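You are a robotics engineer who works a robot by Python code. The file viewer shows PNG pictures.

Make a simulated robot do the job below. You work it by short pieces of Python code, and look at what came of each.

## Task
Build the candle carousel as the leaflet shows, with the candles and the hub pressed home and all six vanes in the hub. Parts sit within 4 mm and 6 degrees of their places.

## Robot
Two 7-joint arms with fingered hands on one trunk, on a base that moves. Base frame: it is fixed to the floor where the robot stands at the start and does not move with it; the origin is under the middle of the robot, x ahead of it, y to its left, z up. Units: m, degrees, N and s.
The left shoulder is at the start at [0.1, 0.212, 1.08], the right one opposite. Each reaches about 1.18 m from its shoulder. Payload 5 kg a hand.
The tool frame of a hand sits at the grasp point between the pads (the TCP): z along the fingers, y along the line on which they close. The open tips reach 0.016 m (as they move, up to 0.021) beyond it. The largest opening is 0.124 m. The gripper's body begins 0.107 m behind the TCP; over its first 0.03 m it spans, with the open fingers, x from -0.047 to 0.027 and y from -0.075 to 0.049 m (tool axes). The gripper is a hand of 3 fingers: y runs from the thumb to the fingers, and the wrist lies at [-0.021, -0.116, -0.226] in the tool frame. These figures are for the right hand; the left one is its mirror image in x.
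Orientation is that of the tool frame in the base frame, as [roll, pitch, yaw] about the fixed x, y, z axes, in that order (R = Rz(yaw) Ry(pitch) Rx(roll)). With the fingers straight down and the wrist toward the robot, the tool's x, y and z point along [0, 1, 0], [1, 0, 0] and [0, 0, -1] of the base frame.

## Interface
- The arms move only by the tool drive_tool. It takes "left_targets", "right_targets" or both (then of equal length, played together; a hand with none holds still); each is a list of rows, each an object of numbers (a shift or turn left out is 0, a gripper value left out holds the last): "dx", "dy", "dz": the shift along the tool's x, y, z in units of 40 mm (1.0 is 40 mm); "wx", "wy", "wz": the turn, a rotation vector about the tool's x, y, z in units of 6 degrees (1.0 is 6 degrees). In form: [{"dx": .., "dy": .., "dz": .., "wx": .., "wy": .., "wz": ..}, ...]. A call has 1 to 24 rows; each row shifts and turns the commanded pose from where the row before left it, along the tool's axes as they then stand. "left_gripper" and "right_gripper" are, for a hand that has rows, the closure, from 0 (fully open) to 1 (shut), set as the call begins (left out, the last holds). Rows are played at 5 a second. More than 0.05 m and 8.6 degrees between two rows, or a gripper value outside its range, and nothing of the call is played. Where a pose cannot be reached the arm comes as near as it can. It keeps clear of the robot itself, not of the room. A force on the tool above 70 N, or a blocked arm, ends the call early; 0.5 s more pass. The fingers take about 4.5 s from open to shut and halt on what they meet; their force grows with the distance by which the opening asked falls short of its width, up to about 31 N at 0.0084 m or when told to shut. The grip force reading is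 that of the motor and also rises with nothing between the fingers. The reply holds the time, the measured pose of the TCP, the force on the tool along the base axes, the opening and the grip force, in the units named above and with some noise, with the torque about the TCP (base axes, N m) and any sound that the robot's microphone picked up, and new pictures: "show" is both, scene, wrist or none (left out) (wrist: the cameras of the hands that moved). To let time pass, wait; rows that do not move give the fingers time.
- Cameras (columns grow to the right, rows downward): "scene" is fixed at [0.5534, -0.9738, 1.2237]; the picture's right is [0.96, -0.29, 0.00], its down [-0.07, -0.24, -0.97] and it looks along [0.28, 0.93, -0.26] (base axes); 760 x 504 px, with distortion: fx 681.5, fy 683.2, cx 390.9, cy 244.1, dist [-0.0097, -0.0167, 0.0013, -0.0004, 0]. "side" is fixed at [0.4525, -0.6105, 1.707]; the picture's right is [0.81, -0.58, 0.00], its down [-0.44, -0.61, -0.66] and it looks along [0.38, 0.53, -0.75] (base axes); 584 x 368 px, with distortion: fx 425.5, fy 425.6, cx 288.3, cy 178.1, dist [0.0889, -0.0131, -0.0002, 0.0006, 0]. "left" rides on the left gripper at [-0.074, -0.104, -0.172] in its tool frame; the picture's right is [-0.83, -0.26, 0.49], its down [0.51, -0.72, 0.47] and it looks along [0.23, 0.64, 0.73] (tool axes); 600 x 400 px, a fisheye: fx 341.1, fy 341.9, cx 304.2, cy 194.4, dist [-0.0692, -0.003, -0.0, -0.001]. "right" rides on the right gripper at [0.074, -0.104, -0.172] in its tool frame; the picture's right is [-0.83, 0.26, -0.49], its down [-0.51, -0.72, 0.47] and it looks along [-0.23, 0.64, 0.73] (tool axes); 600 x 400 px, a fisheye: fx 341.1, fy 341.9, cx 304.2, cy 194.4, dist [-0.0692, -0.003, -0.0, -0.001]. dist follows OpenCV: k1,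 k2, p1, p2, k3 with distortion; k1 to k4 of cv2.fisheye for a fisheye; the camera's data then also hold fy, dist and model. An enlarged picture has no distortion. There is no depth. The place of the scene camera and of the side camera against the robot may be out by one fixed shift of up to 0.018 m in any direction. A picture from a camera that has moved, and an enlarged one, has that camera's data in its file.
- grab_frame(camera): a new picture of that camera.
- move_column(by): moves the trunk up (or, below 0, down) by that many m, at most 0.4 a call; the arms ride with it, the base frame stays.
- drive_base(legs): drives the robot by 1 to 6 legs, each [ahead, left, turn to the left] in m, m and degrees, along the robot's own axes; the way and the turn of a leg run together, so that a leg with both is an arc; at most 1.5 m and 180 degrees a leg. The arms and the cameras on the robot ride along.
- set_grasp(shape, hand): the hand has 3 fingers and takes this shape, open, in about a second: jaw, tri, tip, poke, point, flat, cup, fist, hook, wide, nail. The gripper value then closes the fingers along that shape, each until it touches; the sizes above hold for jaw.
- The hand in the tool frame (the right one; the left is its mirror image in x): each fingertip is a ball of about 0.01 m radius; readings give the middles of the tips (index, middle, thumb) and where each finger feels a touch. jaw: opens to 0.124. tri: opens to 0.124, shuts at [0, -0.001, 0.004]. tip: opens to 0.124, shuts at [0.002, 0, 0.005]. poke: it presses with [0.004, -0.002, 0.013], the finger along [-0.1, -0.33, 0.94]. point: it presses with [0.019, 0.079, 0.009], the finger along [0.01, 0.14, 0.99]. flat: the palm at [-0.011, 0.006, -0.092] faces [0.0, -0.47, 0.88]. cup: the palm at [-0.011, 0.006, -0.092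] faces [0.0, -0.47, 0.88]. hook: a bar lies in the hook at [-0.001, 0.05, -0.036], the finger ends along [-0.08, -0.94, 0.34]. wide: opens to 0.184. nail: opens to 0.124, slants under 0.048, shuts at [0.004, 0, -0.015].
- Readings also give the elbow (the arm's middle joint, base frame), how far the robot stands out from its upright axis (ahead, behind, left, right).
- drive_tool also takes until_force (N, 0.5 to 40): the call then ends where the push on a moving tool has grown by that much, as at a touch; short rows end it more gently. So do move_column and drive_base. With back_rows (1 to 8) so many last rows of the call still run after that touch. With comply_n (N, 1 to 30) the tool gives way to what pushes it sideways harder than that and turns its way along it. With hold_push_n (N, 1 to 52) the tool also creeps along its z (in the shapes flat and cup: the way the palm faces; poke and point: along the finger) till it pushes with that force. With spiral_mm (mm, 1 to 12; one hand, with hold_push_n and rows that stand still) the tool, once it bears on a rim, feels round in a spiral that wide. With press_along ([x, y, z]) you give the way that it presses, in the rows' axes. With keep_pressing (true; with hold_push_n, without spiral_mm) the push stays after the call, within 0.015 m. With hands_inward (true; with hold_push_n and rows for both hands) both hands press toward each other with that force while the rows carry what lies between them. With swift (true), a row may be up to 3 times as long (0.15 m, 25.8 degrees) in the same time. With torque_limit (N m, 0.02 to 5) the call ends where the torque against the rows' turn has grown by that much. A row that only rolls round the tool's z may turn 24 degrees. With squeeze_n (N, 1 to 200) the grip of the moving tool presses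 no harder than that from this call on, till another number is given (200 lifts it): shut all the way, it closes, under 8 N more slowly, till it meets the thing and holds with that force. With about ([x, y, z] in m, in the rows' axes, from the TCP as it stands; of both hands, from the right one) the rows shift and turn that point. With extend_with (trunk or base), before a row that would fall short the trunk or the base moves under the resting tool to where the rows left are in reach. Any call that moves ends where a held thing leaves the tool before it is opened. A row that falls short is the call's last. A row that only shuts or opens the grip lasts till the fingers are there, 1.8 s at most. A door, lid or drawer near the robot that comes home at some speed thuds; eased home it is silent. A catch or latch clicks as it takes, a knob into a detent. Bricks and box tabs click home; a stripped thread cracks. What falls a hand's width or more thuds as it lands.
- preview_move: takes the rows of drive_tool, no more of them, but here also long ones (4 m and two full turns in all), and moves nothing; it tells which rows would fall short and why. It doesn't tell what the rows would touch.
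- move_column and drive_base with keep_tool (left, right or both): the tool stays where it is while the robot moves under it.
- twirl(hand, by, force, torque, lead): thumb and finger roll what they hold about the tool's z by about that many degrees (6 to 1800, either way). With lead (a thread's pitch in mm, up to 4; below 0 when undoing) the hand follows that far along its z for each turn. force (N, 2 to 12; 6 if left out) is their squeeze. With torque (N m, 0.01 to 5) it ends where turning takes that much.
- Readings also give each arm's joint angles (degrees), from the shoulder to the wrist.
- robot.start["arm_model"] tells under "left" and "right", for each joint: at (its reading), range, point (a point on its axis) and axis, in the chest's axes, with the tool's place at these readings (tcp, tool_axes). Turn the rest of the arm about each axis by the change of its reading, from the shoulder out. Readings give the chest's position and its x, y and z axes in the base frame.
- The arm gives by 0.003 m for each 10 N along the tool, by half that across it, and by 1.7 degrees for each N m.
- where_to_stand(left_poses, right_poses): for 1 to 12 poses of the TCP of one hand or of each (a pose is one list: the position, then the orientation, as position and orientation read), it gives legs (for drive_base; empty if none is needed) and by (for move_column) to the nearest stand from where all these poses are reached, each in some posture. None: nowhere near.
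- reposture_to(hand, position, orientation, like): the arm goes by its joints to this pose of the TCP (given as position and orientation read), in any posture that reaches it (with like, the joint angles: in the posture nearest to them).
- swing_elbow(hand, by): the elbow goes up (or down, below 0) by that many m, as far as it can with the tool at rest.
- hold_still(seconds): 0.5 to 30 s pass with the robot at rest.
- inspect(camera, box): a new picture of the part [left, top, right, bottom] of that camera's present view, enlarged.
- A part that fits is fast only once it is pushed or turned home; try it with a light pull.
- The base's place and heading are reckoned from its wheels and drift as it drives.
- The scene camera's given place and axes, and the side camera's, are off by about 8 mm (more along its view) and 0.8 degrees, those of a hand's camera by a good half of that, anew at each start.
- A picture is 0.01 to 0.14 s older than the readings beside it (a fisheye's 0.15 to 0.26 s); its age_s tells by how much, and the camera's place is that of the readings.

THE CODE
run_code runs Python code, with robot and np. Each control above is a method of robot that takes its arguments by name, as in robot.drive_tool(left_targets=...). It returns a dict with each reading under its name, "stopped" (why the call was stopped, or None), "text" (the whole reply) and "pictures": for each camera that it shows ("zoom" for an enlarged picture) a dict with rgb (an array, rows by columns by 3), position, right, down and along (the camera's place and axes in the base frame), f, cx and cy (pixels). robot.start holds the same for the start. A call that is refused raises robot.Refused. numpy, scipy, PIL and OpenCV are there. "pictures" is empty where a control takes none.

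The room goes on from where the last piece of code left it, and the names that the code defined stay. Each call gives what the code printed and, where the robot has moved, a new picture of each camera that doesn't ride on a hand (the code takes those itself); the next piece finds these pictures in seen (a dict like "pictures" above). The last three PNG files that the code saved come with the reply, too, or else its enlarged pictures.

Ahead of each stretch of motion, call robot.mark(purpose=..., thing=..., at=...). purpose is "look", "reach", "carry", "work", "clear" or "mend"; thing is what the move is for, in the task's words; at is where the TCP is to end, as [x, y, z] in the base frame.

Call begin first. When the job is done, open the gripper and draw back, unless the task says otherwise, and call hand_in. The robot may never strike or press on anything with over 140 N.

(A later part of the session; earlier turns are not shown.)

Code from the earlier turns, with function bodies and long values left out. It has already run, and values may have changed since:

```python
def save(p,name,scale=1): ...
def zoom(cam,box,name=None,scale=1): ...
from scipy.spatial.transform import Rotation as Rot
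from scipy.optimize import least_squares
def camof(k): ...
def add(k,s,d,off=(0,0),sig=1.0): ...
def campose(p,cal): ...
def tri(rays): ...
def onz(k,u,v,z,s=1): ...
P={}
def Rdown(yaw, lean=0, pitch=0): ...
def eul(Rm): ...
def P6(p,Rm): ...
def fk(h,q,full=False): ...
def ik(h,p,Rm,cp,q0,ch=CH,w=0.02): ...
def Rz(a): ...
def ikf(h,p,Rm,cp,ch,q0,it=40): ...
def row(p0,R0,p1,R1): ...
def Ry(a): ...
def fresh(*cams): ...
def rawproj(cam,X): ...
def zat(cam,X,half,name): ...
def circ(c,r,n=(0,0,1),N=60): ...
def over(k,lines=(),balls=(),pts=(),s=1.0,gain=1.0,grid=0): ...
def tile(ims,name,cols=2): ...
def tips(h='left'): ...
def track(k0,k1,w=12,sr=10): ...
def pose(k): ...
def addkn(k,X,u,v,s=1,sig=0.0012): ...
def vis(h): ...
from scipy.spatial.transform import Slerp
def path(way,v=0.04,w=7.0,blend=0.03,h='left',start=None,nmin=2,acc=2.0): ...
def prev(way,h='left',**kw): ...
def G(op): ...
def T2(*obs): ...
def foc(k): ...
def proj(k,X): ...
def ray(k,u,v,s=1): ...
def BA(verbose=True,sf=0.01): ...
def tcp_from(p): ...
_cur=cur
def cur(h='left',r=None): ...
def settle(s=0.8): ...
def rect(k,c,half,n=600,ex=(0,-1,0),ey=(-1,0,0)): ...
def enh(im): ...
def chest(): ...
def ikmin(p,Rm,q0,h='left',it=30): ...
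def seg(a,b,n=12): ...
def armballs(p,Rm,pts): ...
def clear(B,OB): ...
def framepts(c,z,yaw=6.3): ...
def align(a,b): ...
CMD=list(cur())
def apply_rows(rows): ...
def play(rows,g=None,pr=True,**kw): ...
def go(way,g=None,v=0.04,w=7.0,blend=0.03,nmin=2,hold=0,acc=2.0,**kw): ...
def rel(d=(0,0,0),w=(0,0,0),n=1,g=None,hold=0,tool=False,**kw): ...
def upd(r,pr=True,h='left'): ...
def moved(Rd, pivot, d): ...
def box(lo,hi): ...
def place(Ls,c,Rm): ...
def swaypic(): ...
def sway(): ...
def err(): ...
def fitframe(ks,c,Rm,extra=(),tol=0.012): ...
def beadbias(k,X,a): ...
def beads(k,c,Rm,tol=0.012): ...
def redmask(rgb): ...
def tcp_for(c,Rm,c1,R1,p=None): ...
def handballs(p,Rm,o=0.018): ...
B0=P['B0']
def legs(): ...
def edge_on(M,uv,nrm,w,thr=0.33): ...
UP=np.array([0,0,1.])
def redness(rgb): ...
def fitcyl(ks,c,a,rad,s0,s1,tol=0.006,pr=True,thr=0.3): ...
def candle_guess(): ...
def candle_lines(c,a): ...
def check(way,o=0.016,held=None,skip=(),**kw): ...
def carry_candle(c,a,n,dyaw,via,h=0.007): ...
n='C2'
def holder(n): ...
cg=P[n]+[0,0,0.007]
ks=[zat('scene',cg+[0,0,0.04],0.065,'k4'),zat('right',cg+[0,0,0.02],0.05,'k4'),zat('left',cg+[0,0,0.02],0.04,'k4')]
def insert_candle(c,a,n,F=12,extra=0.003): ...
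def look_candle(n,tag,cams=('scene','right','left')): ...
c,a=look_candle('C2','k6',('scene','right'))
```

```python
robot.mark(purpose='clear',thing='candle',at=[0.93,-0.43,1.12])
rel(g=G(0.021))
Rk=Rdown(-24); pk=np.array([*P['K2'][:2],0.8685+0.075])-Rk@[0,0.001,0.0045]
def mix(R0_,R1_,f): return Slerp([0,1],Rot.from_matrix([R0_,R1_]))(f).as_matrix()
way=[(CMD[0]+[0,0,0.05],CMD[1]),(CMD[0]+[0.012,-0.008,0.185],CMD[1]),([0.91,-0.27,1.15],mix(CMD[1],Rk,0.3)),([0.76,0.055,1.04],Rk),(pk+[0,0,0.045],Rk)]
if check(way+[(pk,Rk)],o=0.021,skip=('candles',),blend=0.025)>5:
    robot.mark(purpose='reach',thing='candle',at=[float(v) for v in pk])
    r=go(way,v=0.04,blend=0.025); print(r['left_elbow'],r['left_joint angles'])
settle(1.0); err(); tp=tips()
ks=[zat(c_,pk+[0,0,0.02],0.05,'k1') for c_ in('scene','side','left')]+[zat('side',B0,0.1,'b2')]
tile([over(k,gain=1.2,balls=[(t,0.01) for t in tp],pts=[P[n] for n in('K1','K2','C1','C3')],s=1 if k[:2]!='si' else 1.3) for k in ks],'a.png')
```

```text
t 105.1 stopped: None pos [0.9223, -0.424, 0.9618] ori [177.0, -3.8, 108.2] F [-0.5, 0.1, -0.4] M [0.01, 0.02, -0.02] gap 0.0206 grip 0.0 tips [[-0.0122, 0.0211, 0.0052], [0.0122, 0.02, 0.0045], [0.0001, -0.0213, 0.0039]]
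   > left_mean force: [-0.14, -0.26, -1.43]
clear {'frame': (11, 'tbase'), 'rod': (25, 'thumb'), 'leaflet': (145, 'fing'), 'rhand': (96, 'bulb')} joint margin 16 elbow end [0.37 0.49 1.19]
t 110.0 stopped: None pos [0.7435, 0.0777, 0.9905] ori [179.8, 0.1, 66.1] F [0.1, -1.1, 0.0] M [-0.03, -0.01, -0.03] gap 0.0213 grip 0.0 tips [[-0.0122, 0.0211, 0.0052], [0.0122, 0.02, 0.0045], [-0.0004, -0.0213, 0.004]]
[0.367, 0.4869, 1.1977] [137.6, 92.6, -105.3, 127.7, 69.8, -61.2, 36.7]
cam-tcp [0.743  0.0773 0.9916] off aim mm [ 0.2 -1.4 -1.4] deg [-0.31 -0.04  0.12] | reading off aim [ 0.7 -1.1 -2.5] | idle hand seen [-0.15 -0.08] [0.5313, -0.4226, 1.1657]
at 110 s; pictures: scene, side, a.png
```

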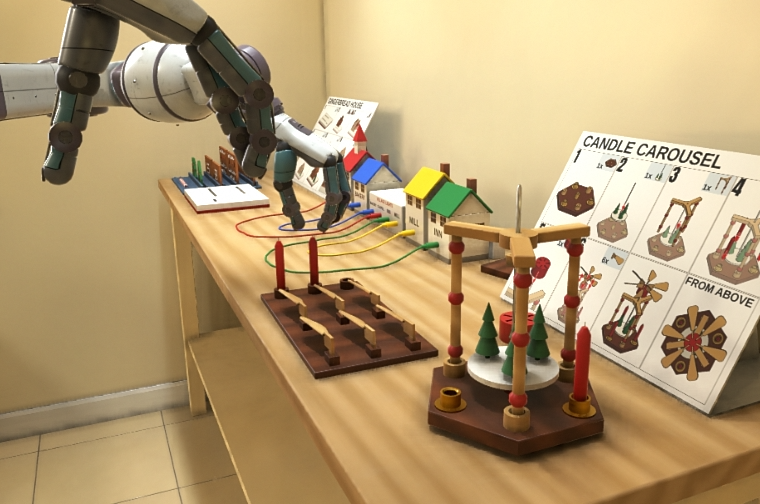

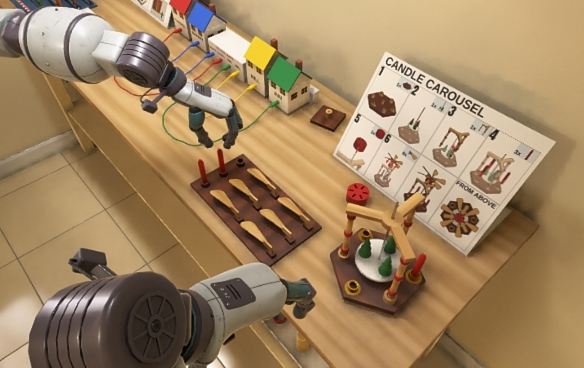

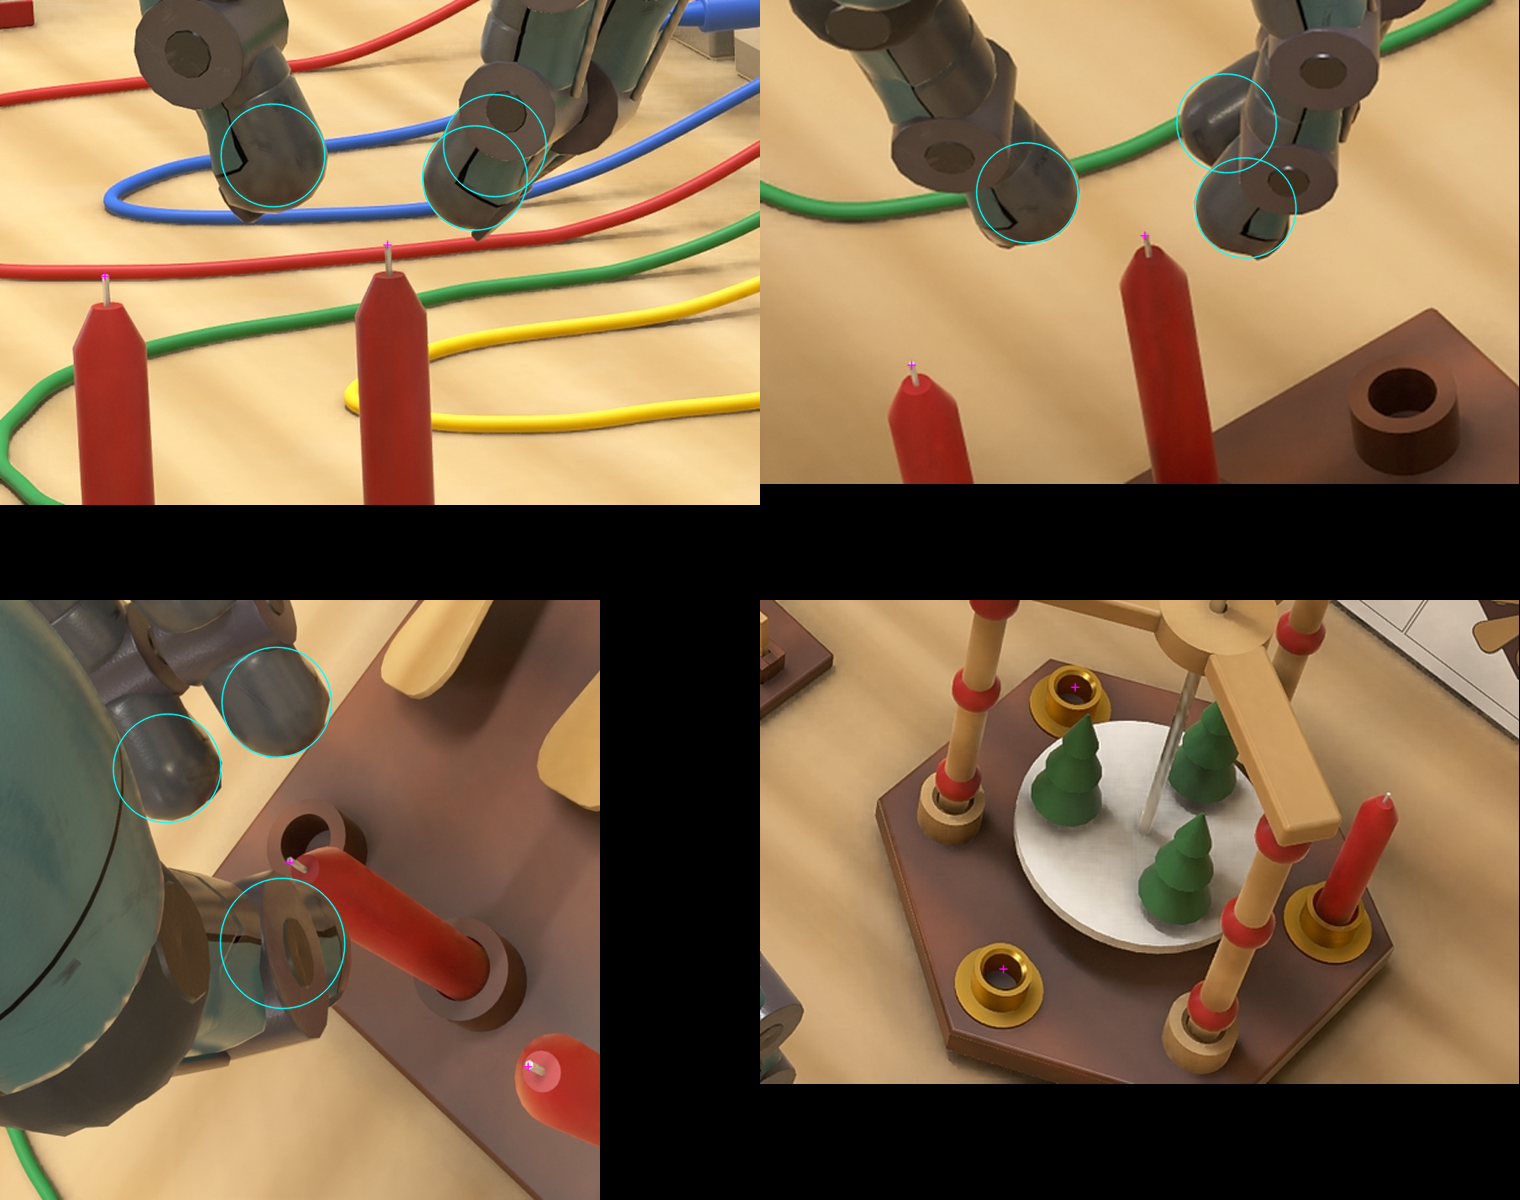

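```python
def resync(f=0.7):
    p,Rm=cur(); pr_,Rr=_cur('left'); CMD[0]=CMD[0]+f*((p+pr_)/2-CMD[0]); CMD[1]=mix(CMD[1],mix(Rm,Rr,0.5),f)
resync()
def pick_candle(pk,Rk,n):
    r=go([(pk+[0,0,0.035],Rk),(pk,Rk)],v=0.014,blend=0.004,pr=False)
    r=rel(g=1.0,squeeze_n=8)
    assert len(r.get('left_touch',[]))>=3
    robot.mark(purpose='carry',thing='candle',at=[float(P[n][0]),float(P[n][1]),0.961])
    r=go([(CMD[0]+[0,0,0.035],CMD[1])],v=0.012)
    settle(1.0); err(); cg=candle_guess()
    ks=[zat(c_,cg+[0,0,0.045],0.06,'k3') for c_ in('scene','side','left')]
    c,a=fitcyl(ks,cg,UP,0.007,0.006,0.06,tol=0.007); c[2]+=0.001
    assert a[2]>0.995 and len(r.get('left_touch',[]))>=3
    return c,a
def over_holder(n,cams):
    settle(1.0); err(); cg=P[n]+[0,0,0.007]
    ks=[zat(c_,cg+[0,0,0.035],0.06,'k4') for c_ in cams]
    c,a=fitcyl(ks,cg,UP,0.007,0.006,0.06,tol=0.007); print('foot from holder mm',(c-P[n])*1000)
    tile([over(k,gain=1.3,lines=candle_lines(c,a)+holder(n),s=1.2 if k[:2]!='si' else 1.56) for k in ks],'a.png'); return c,a
pk=np.array([*P['K2'][:2],0.8685+0.075])-Rk@[0,0.002,0.0045]
c,a=pick_candle(pk,Rk,'C1')
way,ok=carry_candle(c,a,'C1',4,[([0.765,0.06,1.02],0.2),([0.93,-0.2,1.025],1),(1.0,1)])
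if ok>5:
    r=go(way,v=0.034,blend=0.02,acc=3,hold=1); print(r['left_elbow'],r['left_joint angles'])
    c,a=over_holder('C1',('side','right','left'))
```

```text
t 113.2 stopped: None pos [0.7435, 0.0803, 0.9479] ori [179.8, 0.1, 66.1] F [-0.7, -0.3, -0.6] M [0.05, 0.0, 0.03] gap 0.0033 grip 5.9 tips [[-0.0131, 0.0126, 0.0051], [0.012, 0.0104, 0.0039], [0.0, -0.0121, 0.0028]]
   > left_mean force: [-0.13, -0.02, 0.04]
   > left_touch: [[-0.0073, 0.007, 0.0049], [0.0045, 0.0059, 0.0042], [0.0004, -0.0021, 0.0025]]
t 114.5 stopped: None pos [0.7424, 0.0797, 0.9826] ori [179.8, 0.2, 66.1] F [-0.3, 0.1, 0.0] M [0.01, 0.01, 0.01] gap 0.0039 grip 5.5 tips [[-0.0131, 0.0126, 0.0051], [0.0132, 0.0093, 0.0038], [0.0, -0.0121, 0.0028]]
   > left_touch: [[-0.0065, 0.0073, 0.0048], [0.0049, 0.0066, 0.0042], [-0.0001, -0.0023, 0.0033]]
cam-tcp [0.7428 0.0791 0.9834] off aim mm [ 0.9 -0.1  0.4] deg [-0.23 -0.1   0.12] | reading off aim [ 0.5  0.5 -0.4] | idle hand seen [-0.23 -0.08] [0.5313, -0.4225, 1.1657]
cyl {'sc_k3': 23, 'si_k3': 19, 'l_k3': 13} rms mm 0.07 dia err -0.78 [0.7417 0.079  0.9039] tilt deg [ 2.16 -2.04]
clear {'frame': (12, 'tbase'), 'rod': (54, 'palm'), 'leaflet': (138, 'held'), 'rhand': (148, 'cam')} joint margin 16 elbow end [0.64 0.19 1.24]
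t 118.3 stopped: None pos [0.907, -0.2852, 0.9828] ori [177.1, 0.9, 70.0] F [-1.1, 0.2, 0.3] M [-0.01, 0.01, -0.03] gap 0.0026 grip 5.6 tips [[-0.0133, 0.0109, 0.0046], [0.012, 0.0089, 0.0043], [0.0, -0.0121, 0.0028]]
   > left_touch: [[-0.0066, 0.0061, 0.0049], [0.0052, 0.0057, 0.0039], [0.0008, -0.0026, 0.0042]]
[0.6363, 0.1876, 1.2726] [132.5, 41.7, -107.4, 97.1, 61.8, -58.8, 67.2]
cam-tcp [ 0.907  -0.2864  0.9816] off aim mm [-1.3 -1.  -1. ] deg [-0.05 -0.15 -0.08] | reading off aim [-1.3  0.2  0.3] | idle hand seen [-0.19 -0.31] [0.5313, -0.4221, 1.1659]
fitcyl: too few views {'si_k4'}
Traceback (most recent call last):
  File "code71", line 26, in <module>
    c,a=over_holder('C1',('side','right','left'))
        ~~~~~~~~~~~^^^^^^^^^^^^^^^^^^^^^^^^^^^^^^
  File "code71", line 19, in over_holder
    c,a=fitcyl(ks,cg,UP,0.007,0.006,0.06,tol=0.007); print('foot from holder mm',(c-P[n])*1000)
    ^^^
TypeError: cannot unpack non-iterable NoneType object
at 118 s; pictures: scene, side, 465_zoom.png, 466_zoom.png, 467_zoom.png
```

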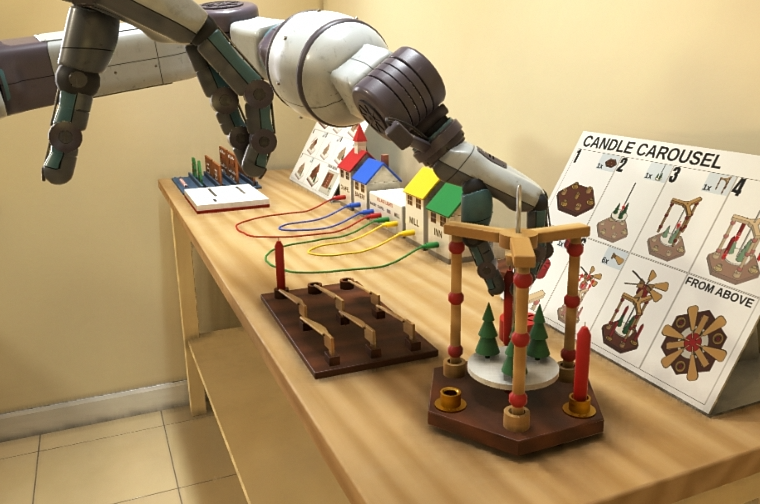

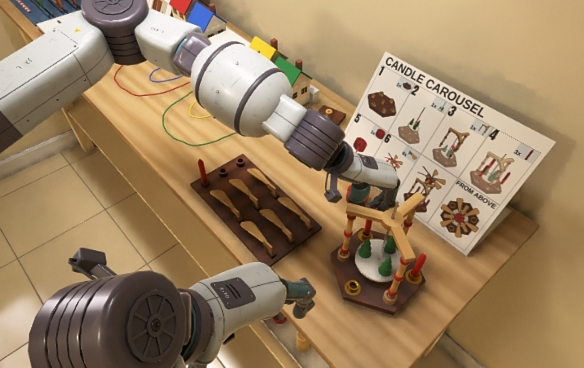

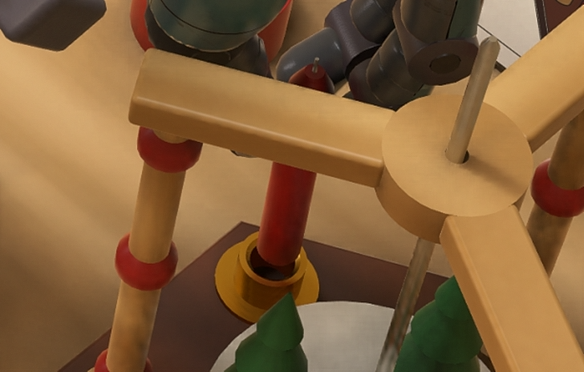

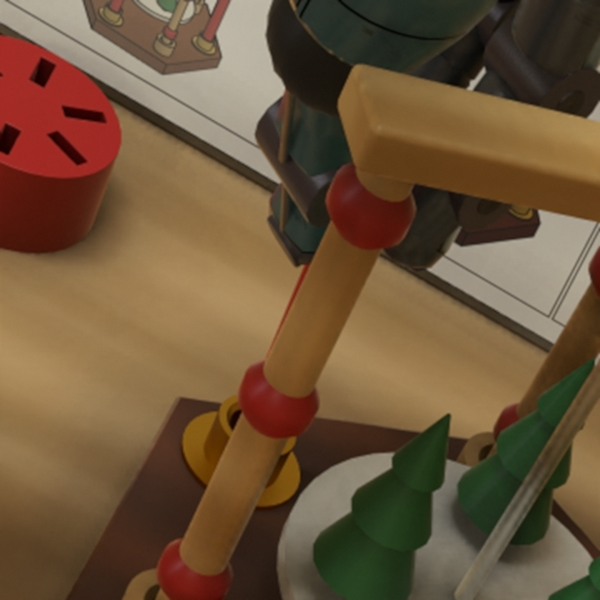

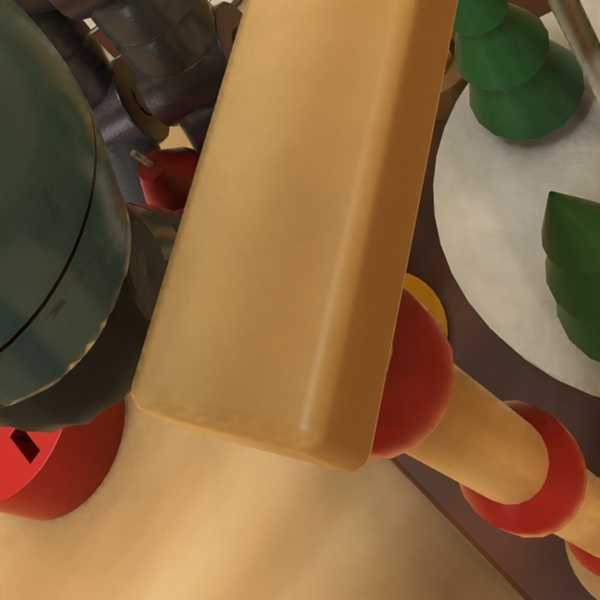

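```python
n='C1'; cg=P[n]+[0,0,0.007]
ks=[zat('scene',cg+[0,0,0.045],0.06,'k4'),zat('side',cg+[0,0,0.03],0.05,'k4'),zat('right',cg+[0,0,0.035],0.04,'k4')]
res=fitcyl(ks[:2],cg,UP,0.007,0.006,0.06,tol=0.007); c,a=res if res else (cg,UP); print((c-P[n])*1000)
tile([over(k,gain=1.4,lines=candle_lines(c,a)+holder(n)+[circ(c+a*0.045,0.007,a)],s=1.2 if k[:2]!='si' else 1.56) for k in ks],'a.png')
```

```text
cyl {'sc_k4': 8, 'si_k4': 19} rms mm 0.28 dia err -0.95 [ 0.9012 -0.2973  0.9045] tilt deg [2.09 3.9 ]
[-10.0266  -9.0053   7.    ]
at 118 s; pictures: a.png
```

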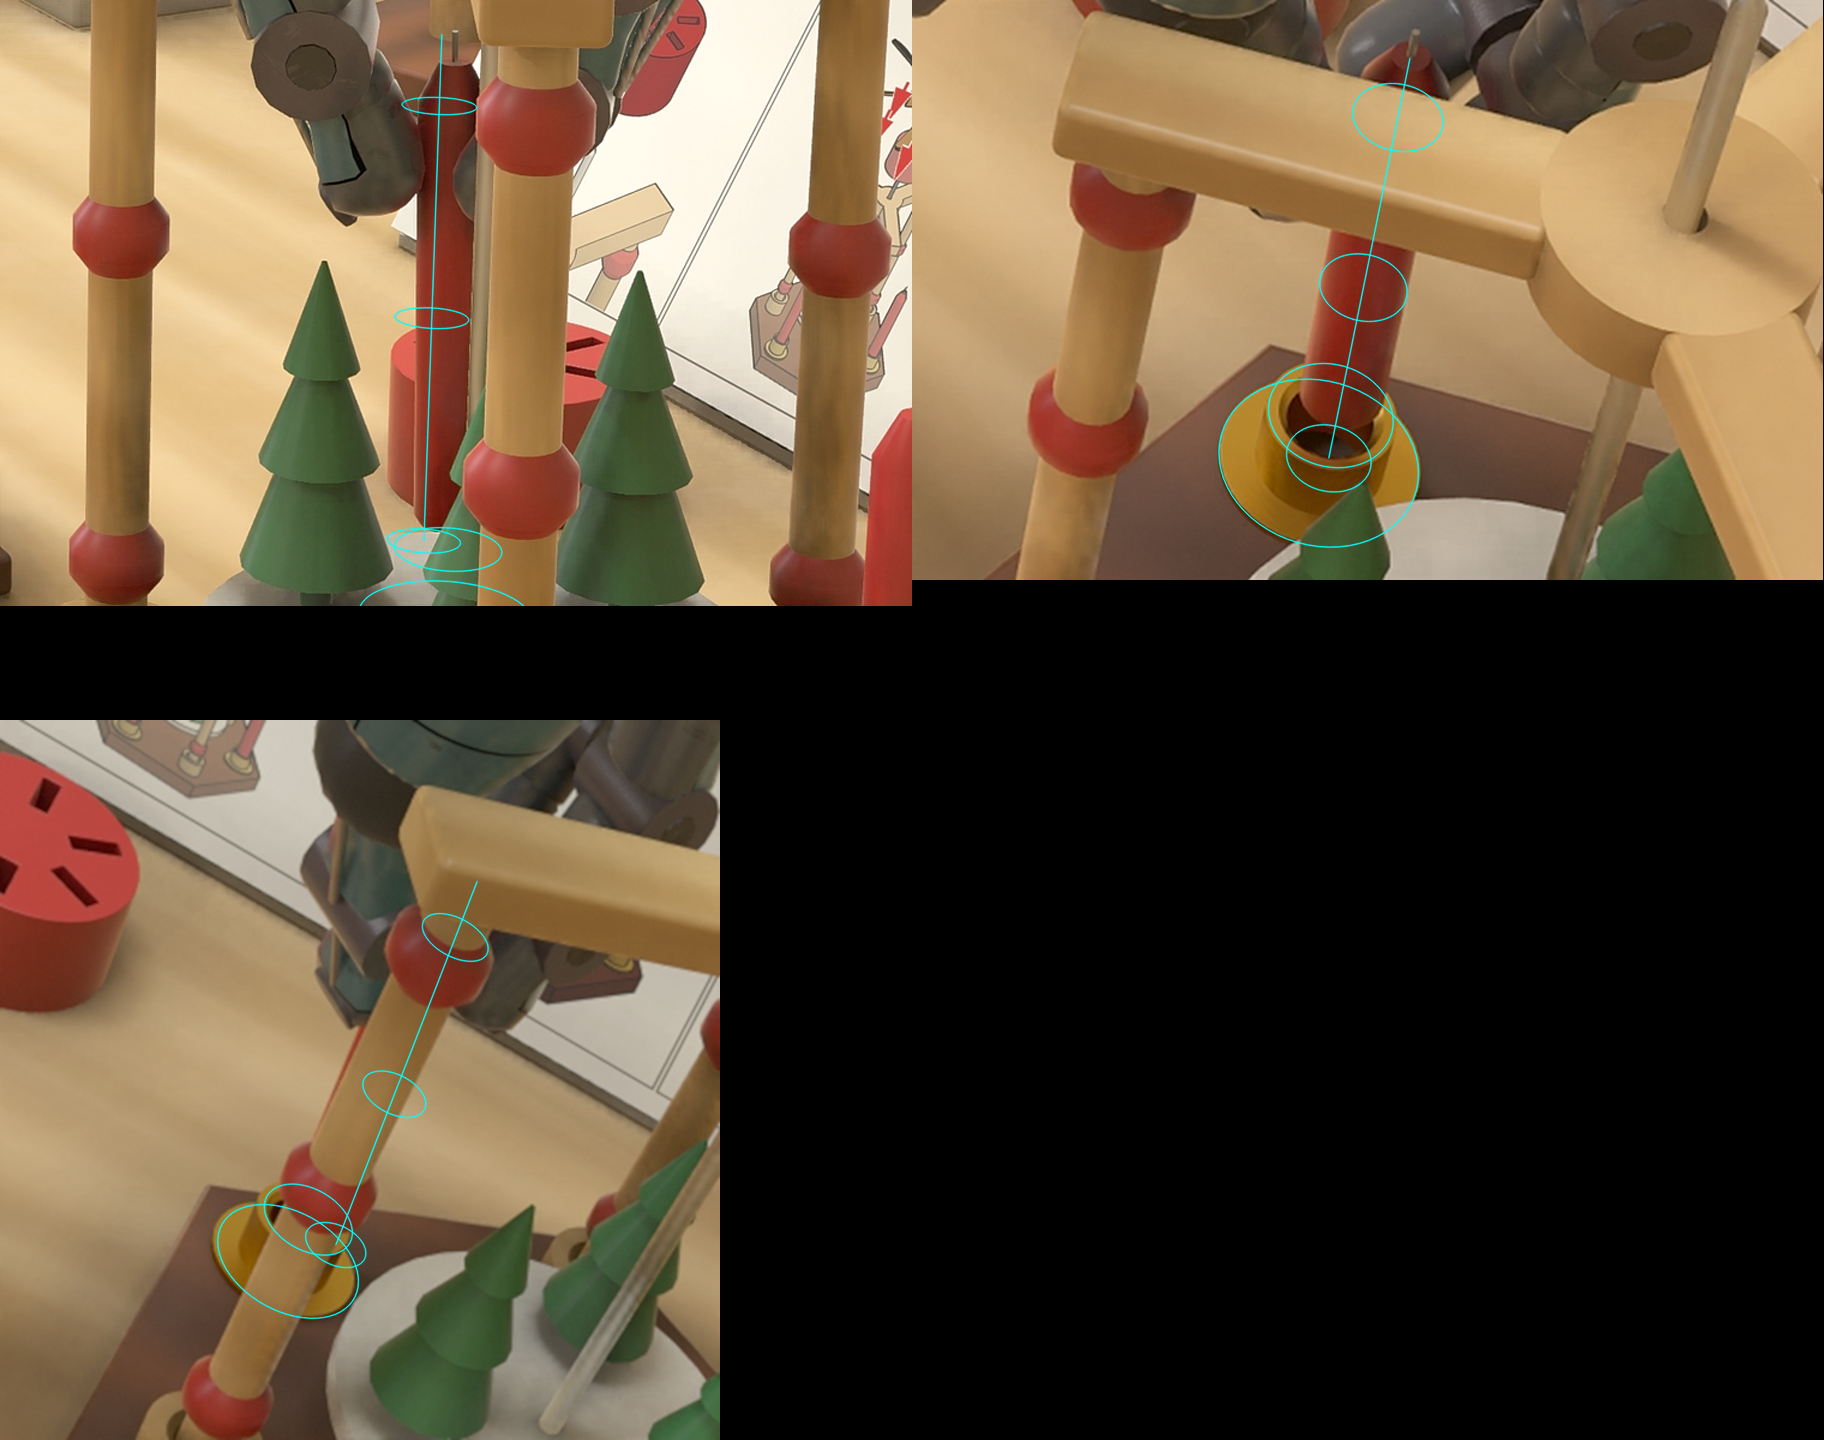

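```python
wk=T2(('sc_k4',455,31,1.2),('si_k4',504,31,1.56)); print(wk)
E=[ray('sc_k4',416.5,260,1.2),ray('sc_k4',414.5,505,1.2),ray('si_k4',417,232,1.56),ray('si_k4',501,248,1.56),ray('si_k4',390,385,1.56),ray('si_k4',470,400,1.56),ray('r_k4',357,307,1.2)]
def f(x):
    a=np.array([x[0],x[1],1]); a/=np.linalg.norm(a)
    return [(abs((wk[0]-c_)@np.cross(a,d))/np.linalg.norm(np.cross(a,d))-0.0068)*1000 for c_,d in E]
s=least_squares(f,[0,0]); a=np.array([*s.x,1]); a/=np.linalg.norm(a); c=wk[0]-a*0.101; print(s.fun,np.degrees(a[:2]),(c-P[n])*1000)
tile([over(k,gain=1.4,lines=candle_lines(c,a)+holder(n)+[circ(c+a*0.045,0.007,a)],s=1.2 if k[:2]!='si' else 1.56) for k in ks[:2]],'a.png')
```

```text
(array([ 0.9098, -0.2867,  1.0042]), array([0.09, 0.09]))
[ 0.2128  0.2368  0.1391 -0.114  -0.438   0.2577  0.5715] [-0.8915  1.2827] [ 0.1125 -0.6909  5.76  ]
at 118 s; pictures: a.png
```

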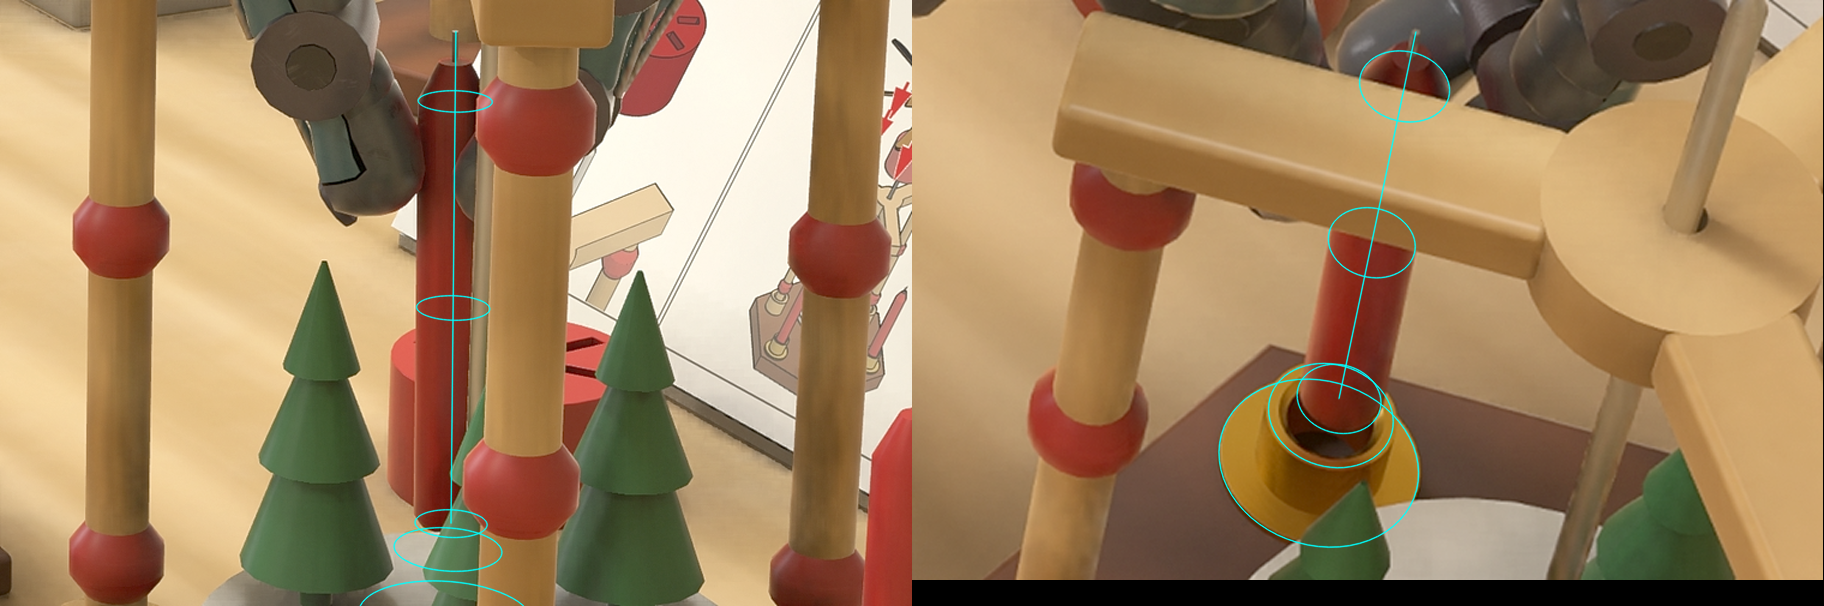

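```python
r=insert_candle(c,a,'C1')
def show_wick(n,tag):
    settle(0.8); err(); w=P[n]+[0,0,0.085]
    ks=[zat('scene',w,0.02,tag),zat('side',w-[0,0,0.04],0.055,tag)]
    tile([over(k,gain=1.4,lines=holder(n),pts=[w],s=1 if k[:2]!='si' else 1.3) for k in ks],'a.png')
show_wick('C1','k5')
```

```text
t 121.4 stopped: None pos [0.908, -0.2863, 0.961] ori [176.9, 0.8, 69.8] F [-1.5, 0.0, 4.1] M [0.0, 0.04, -0.01] gap 0.0015 grip 8.4 tips [[-0.0121, 0.0107, 0.0051], [0.0115, 0.0091, 0.0033], [0.0004, -0.0121, 0.0043]]
   > left_mean force: [-1.17, 0.66, 3.81]
   > left_touch: [[-0.0053, 0.0065, 0.005], [0.0062, 0.0059, 0.0038], [-0.0002, -0.0031, 0.0039]]
   > heard: snap
cam-tcp [ 0.9081 -0.2861  0.9602] off aim mm [-1.3  0.3  2.4] deg [ 0.01 -0.2  -0.15] | reading off aim [-1.4  0.1  3.2] | idle hand seen [-0.76 -0.24] [0.5312, -0.4202, 1.166]
at 121 s; pictures: scene, side, a.png
```

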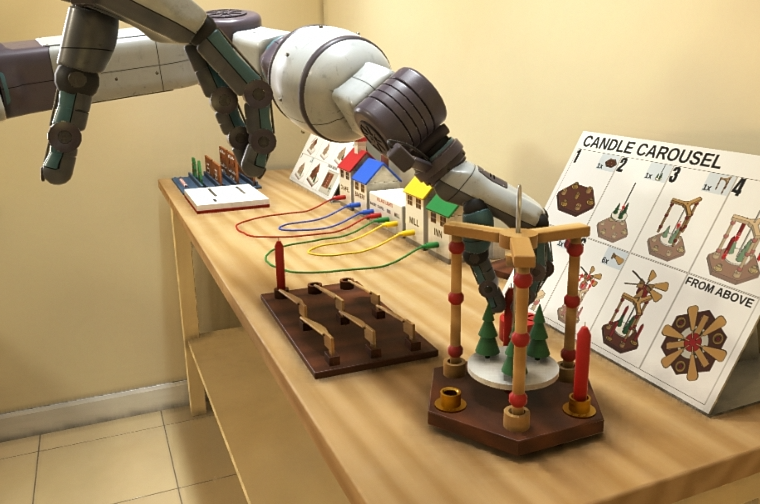

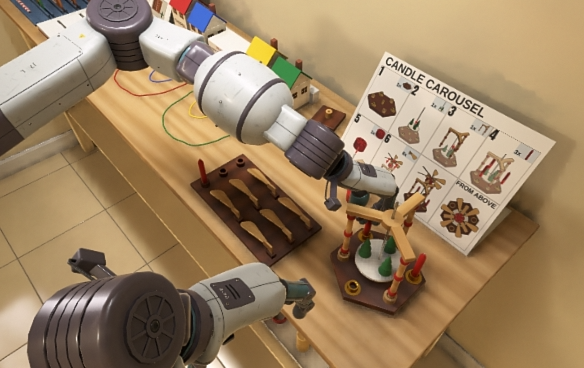

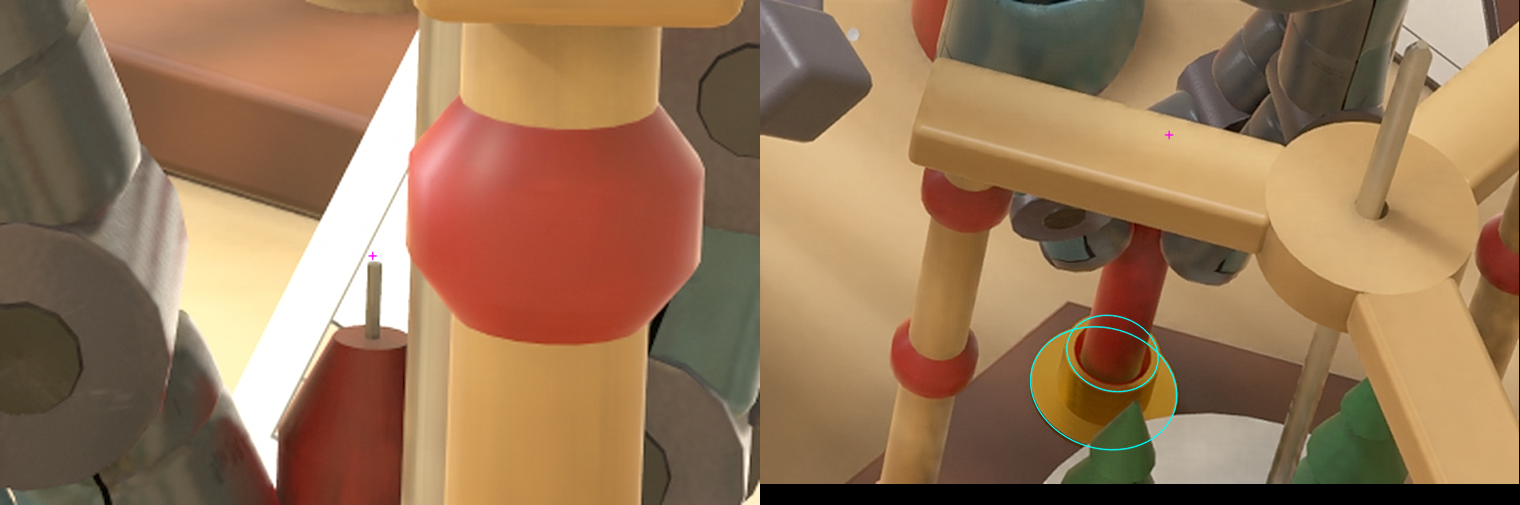

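```python
robot.mark(purpose='work',thing='candle',at=[float(v) for v in CMD[0]+[0,0,0.004]])
r=rel([0,0,0.004],n=3,hold=3,until_force=7); show_wick('C1','k6')
if r['left_mean force'][2]<-0.7:
    robot.mark(purpose='clear',thing='candle',at=[0.925,-0.24,1.015])
    rel(g=G(0.021))
    Rk=Rdown(-70,lean=5); pk=np.array([*P['K1'][:2],0.8685+0.075])-Rk@[0,0.002,0.0045]
    way=[(CMD[0]+[0,0,0.05],CMD[1]),([0.925,-0.22,1.02],CMD[1]),([0.72,0.04,1.02],mix(CMD[1],Rk,0.95)),(pk+[0,0,0.045],Rk)]
    if check(way+[(pk,Rk)],o=0.021,skip=('candles',),blend=0.012)>5:
        robot.mark(purpose='reach',thing='candle',at=[float(v) for v in pk])
        r=go(way,v=0.036,blend=0.012,acc=3); print(r['left_elbow'],r['left_joint angles'])
        settle(1.0); err(); tp=tips()
        ks=[zat(c_,pk+[0,0,0.02],0.05,'k1') for c_ in('scene','side','left')]+[zat('side',B0,0.1,'b2')]
        tile([over(k,gain=1.2,balls=[(t,0.01) for t in tp],pts=[P[n] for n in('K1','C3')],s=1 if k[:2]!='si' else 1.3) for k in ks],'b.png')
```

```text
t 122.8 stopped: None pos [0.9085, -0.2864, 0.9614] ori [177.1, 0.9, 69.9] F [-2.9, 1.0, 1.0] M [-0.01, 0.05, -0.04] gap 0.0011 grip 8.2 tips [[-0.0121, 0.0107, 0.0051], [0.0115, 0.0091, 0.0033], [0.0004, -0.0121, 0.0043]]
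   > left_mean force: [-2.82, 0.49, 0.08]
   > left_touch: [[-0.0068, 0.007, 0.0055], [0.0049, 0.0053, 0.0044], [-0.0001, -0.0039, 0.0039]]
cam-tcp [ 0.9095 -0.2859  0.9603] off aim mm [ 0.1  0.5 -1.5] deg [ 0.02 -0.05 -0.12] | reading off aim [-0.9 -0.  -0.4] | idle hand seen [-0.4  -0.28] [0.5315, -0.4203, 1.166]
at 123 s; pictures: scene, side, a.png
```

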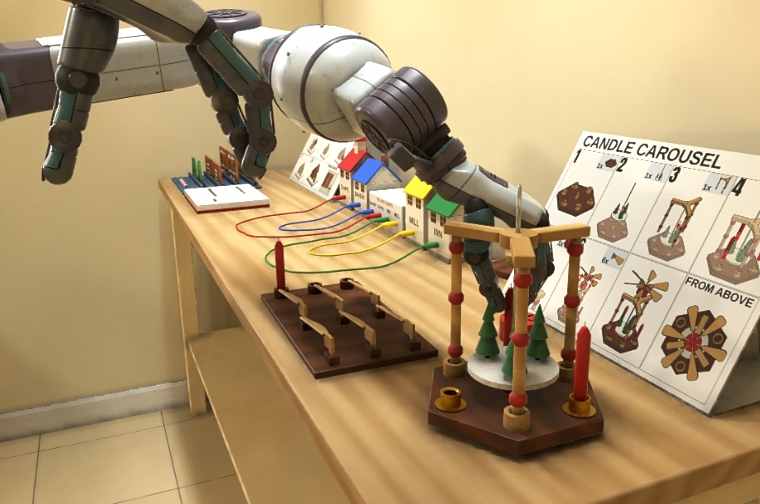

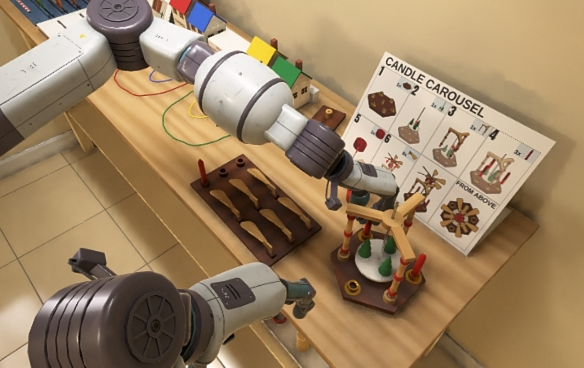

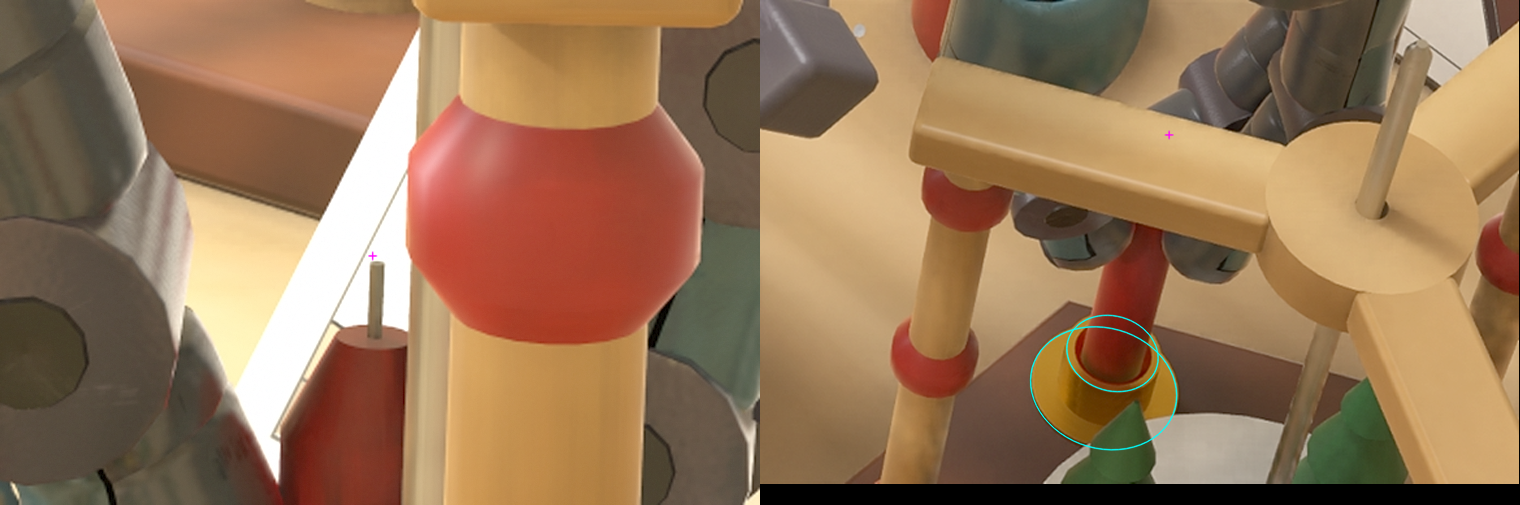

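```python
r=rel([-0.001,0,0.002],n=2,hold=3,until_force=4); show_wick('C1','k6')
if r['left_mean force'][2]<-0.7:
    robot.mark(purpose='clear',thing='candle',at=[0.925,-0.24,1.015])
    rel(g=G(0.021))
    Rk=Rdown(-70,lean=5); pk=np.array([*P['K1'][:2],0.8685+0.075])-Rk@[0,0.002,0.0045]
    way=[(CMD[0]+[0,0,0.05],CMD[1]),([0.925,-0.22,1.02],CMD[1]),([0.72,0.04,1.02],mix(CMD[1],Rk,0.95)),(pk+[0,0,0.045],Rk)]
    if check(way+[(pk,Rk)],o=0.021,skip=('candles',),blend=0.012)>5:
        robot.mark(purpose='reach',thing='candle',at=[float(v) for v in pk])
        r=go(way,v=0.036,blend=0.012,acc=3); print(r['left_elbow'],r['left_joint angles'])
        settle(1.0); err(); tp=tips()
        ks=[zat(c_,pk+[0,0,0.02],0.05,'k1') for c_ in('scene','side','left')]+[zat('side',B0,0.1,'b2')]
        tile([over(k,gain=1.2,balls=[(t,0.01) for t in tp],pts=[P[n] for n in('K1','C3')],s=1 if k[:2]!='si' else 1.3) for k in ks],'b.png')
```

```text
t 124.0 stopped: None pos [0.9086, -0.287, 0.9612] ori [177.1, 0.9, 69.9] F [-0.9, -0.3, -3.2] M [-0.02, 0.04, 0.01] gap 0.001 grip 7.6 tips [[-0.0135, 0.0109, 0.0053], [0.0115, 0.0093, 0.004], [0.0004, -0.0121, 0.0043]]
   > left_mean force: [-0.43, -0.04, -2.81]
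   > left_touch: [[-0.0066, 0.007, 0.0049], [0.005, 0.0063, 0.0042], [-0.0009, -0.003, 0.0037]]
cam-tcp [ 0.9093 -0.2858  0.9613] off aim mm [ 0.9  0.5 -2.4] deg [ 0.05 -0.12 -0.03] | reading off aim [ 0.2 -0.6 -2.6] | idle hand seen [ 0.1  -0.04] [0.5325, -0.422, 1.1658]
t 125.4 stopped: None pos [0.9075, -0.2868, 0.9624] ori [177.0, 0.9, 69.8] F [-0.3, 0.9, 0.8] M [0.0, -0.02, 0.01] gap 0.0204 grip 0.0 tips [[-0.0112, 0.0198, 0.0047], [0.012, 0.0209, 0.0045], [0.0002, -0.0221, 0.0038]]
   > left_mean force: [-0.07, 0.0, -1.21]
clear {'frame': (11, 'tbase'), 'rod': (53, 'palm'), 'leaflet': (144, 'fing'), 'rhand': (148, 'cam')} joint margin 18 elbow end [0.34 0.5  1.18]
t 129.5 stopped: None pos [0.6873, 0.0751, 0.9926] ori [-180.0, -5.2, 19.8] F [0.1, -0.8, 0.0] M [0.02, 0.01, -0.01] gap 0.0208 grip 0.3 tips [[-0.0112, 0.0198, 0.0047], [0.0121, 0.0201, 0.0043], [0.0002, -0.0221, 0.0038]]
[0.3389, 0.5013, 1.188] [140.2, 96.5, -106.5, 125.8, 100.0, -58.1, -24.4]
cam-tcp [0.6882 0.0763 0.9929] off aim mm [ 1.4  1.1 -0.1] deg [-0.05 -0.09 -0.19] | reading off aim [ 0.5 -0.1 -0.4] | idle hand seen [0.07 0.03] [0.5324, -0.422, 1.1658]
at 129 s; pictures: scene, side, a.png, b.png
```

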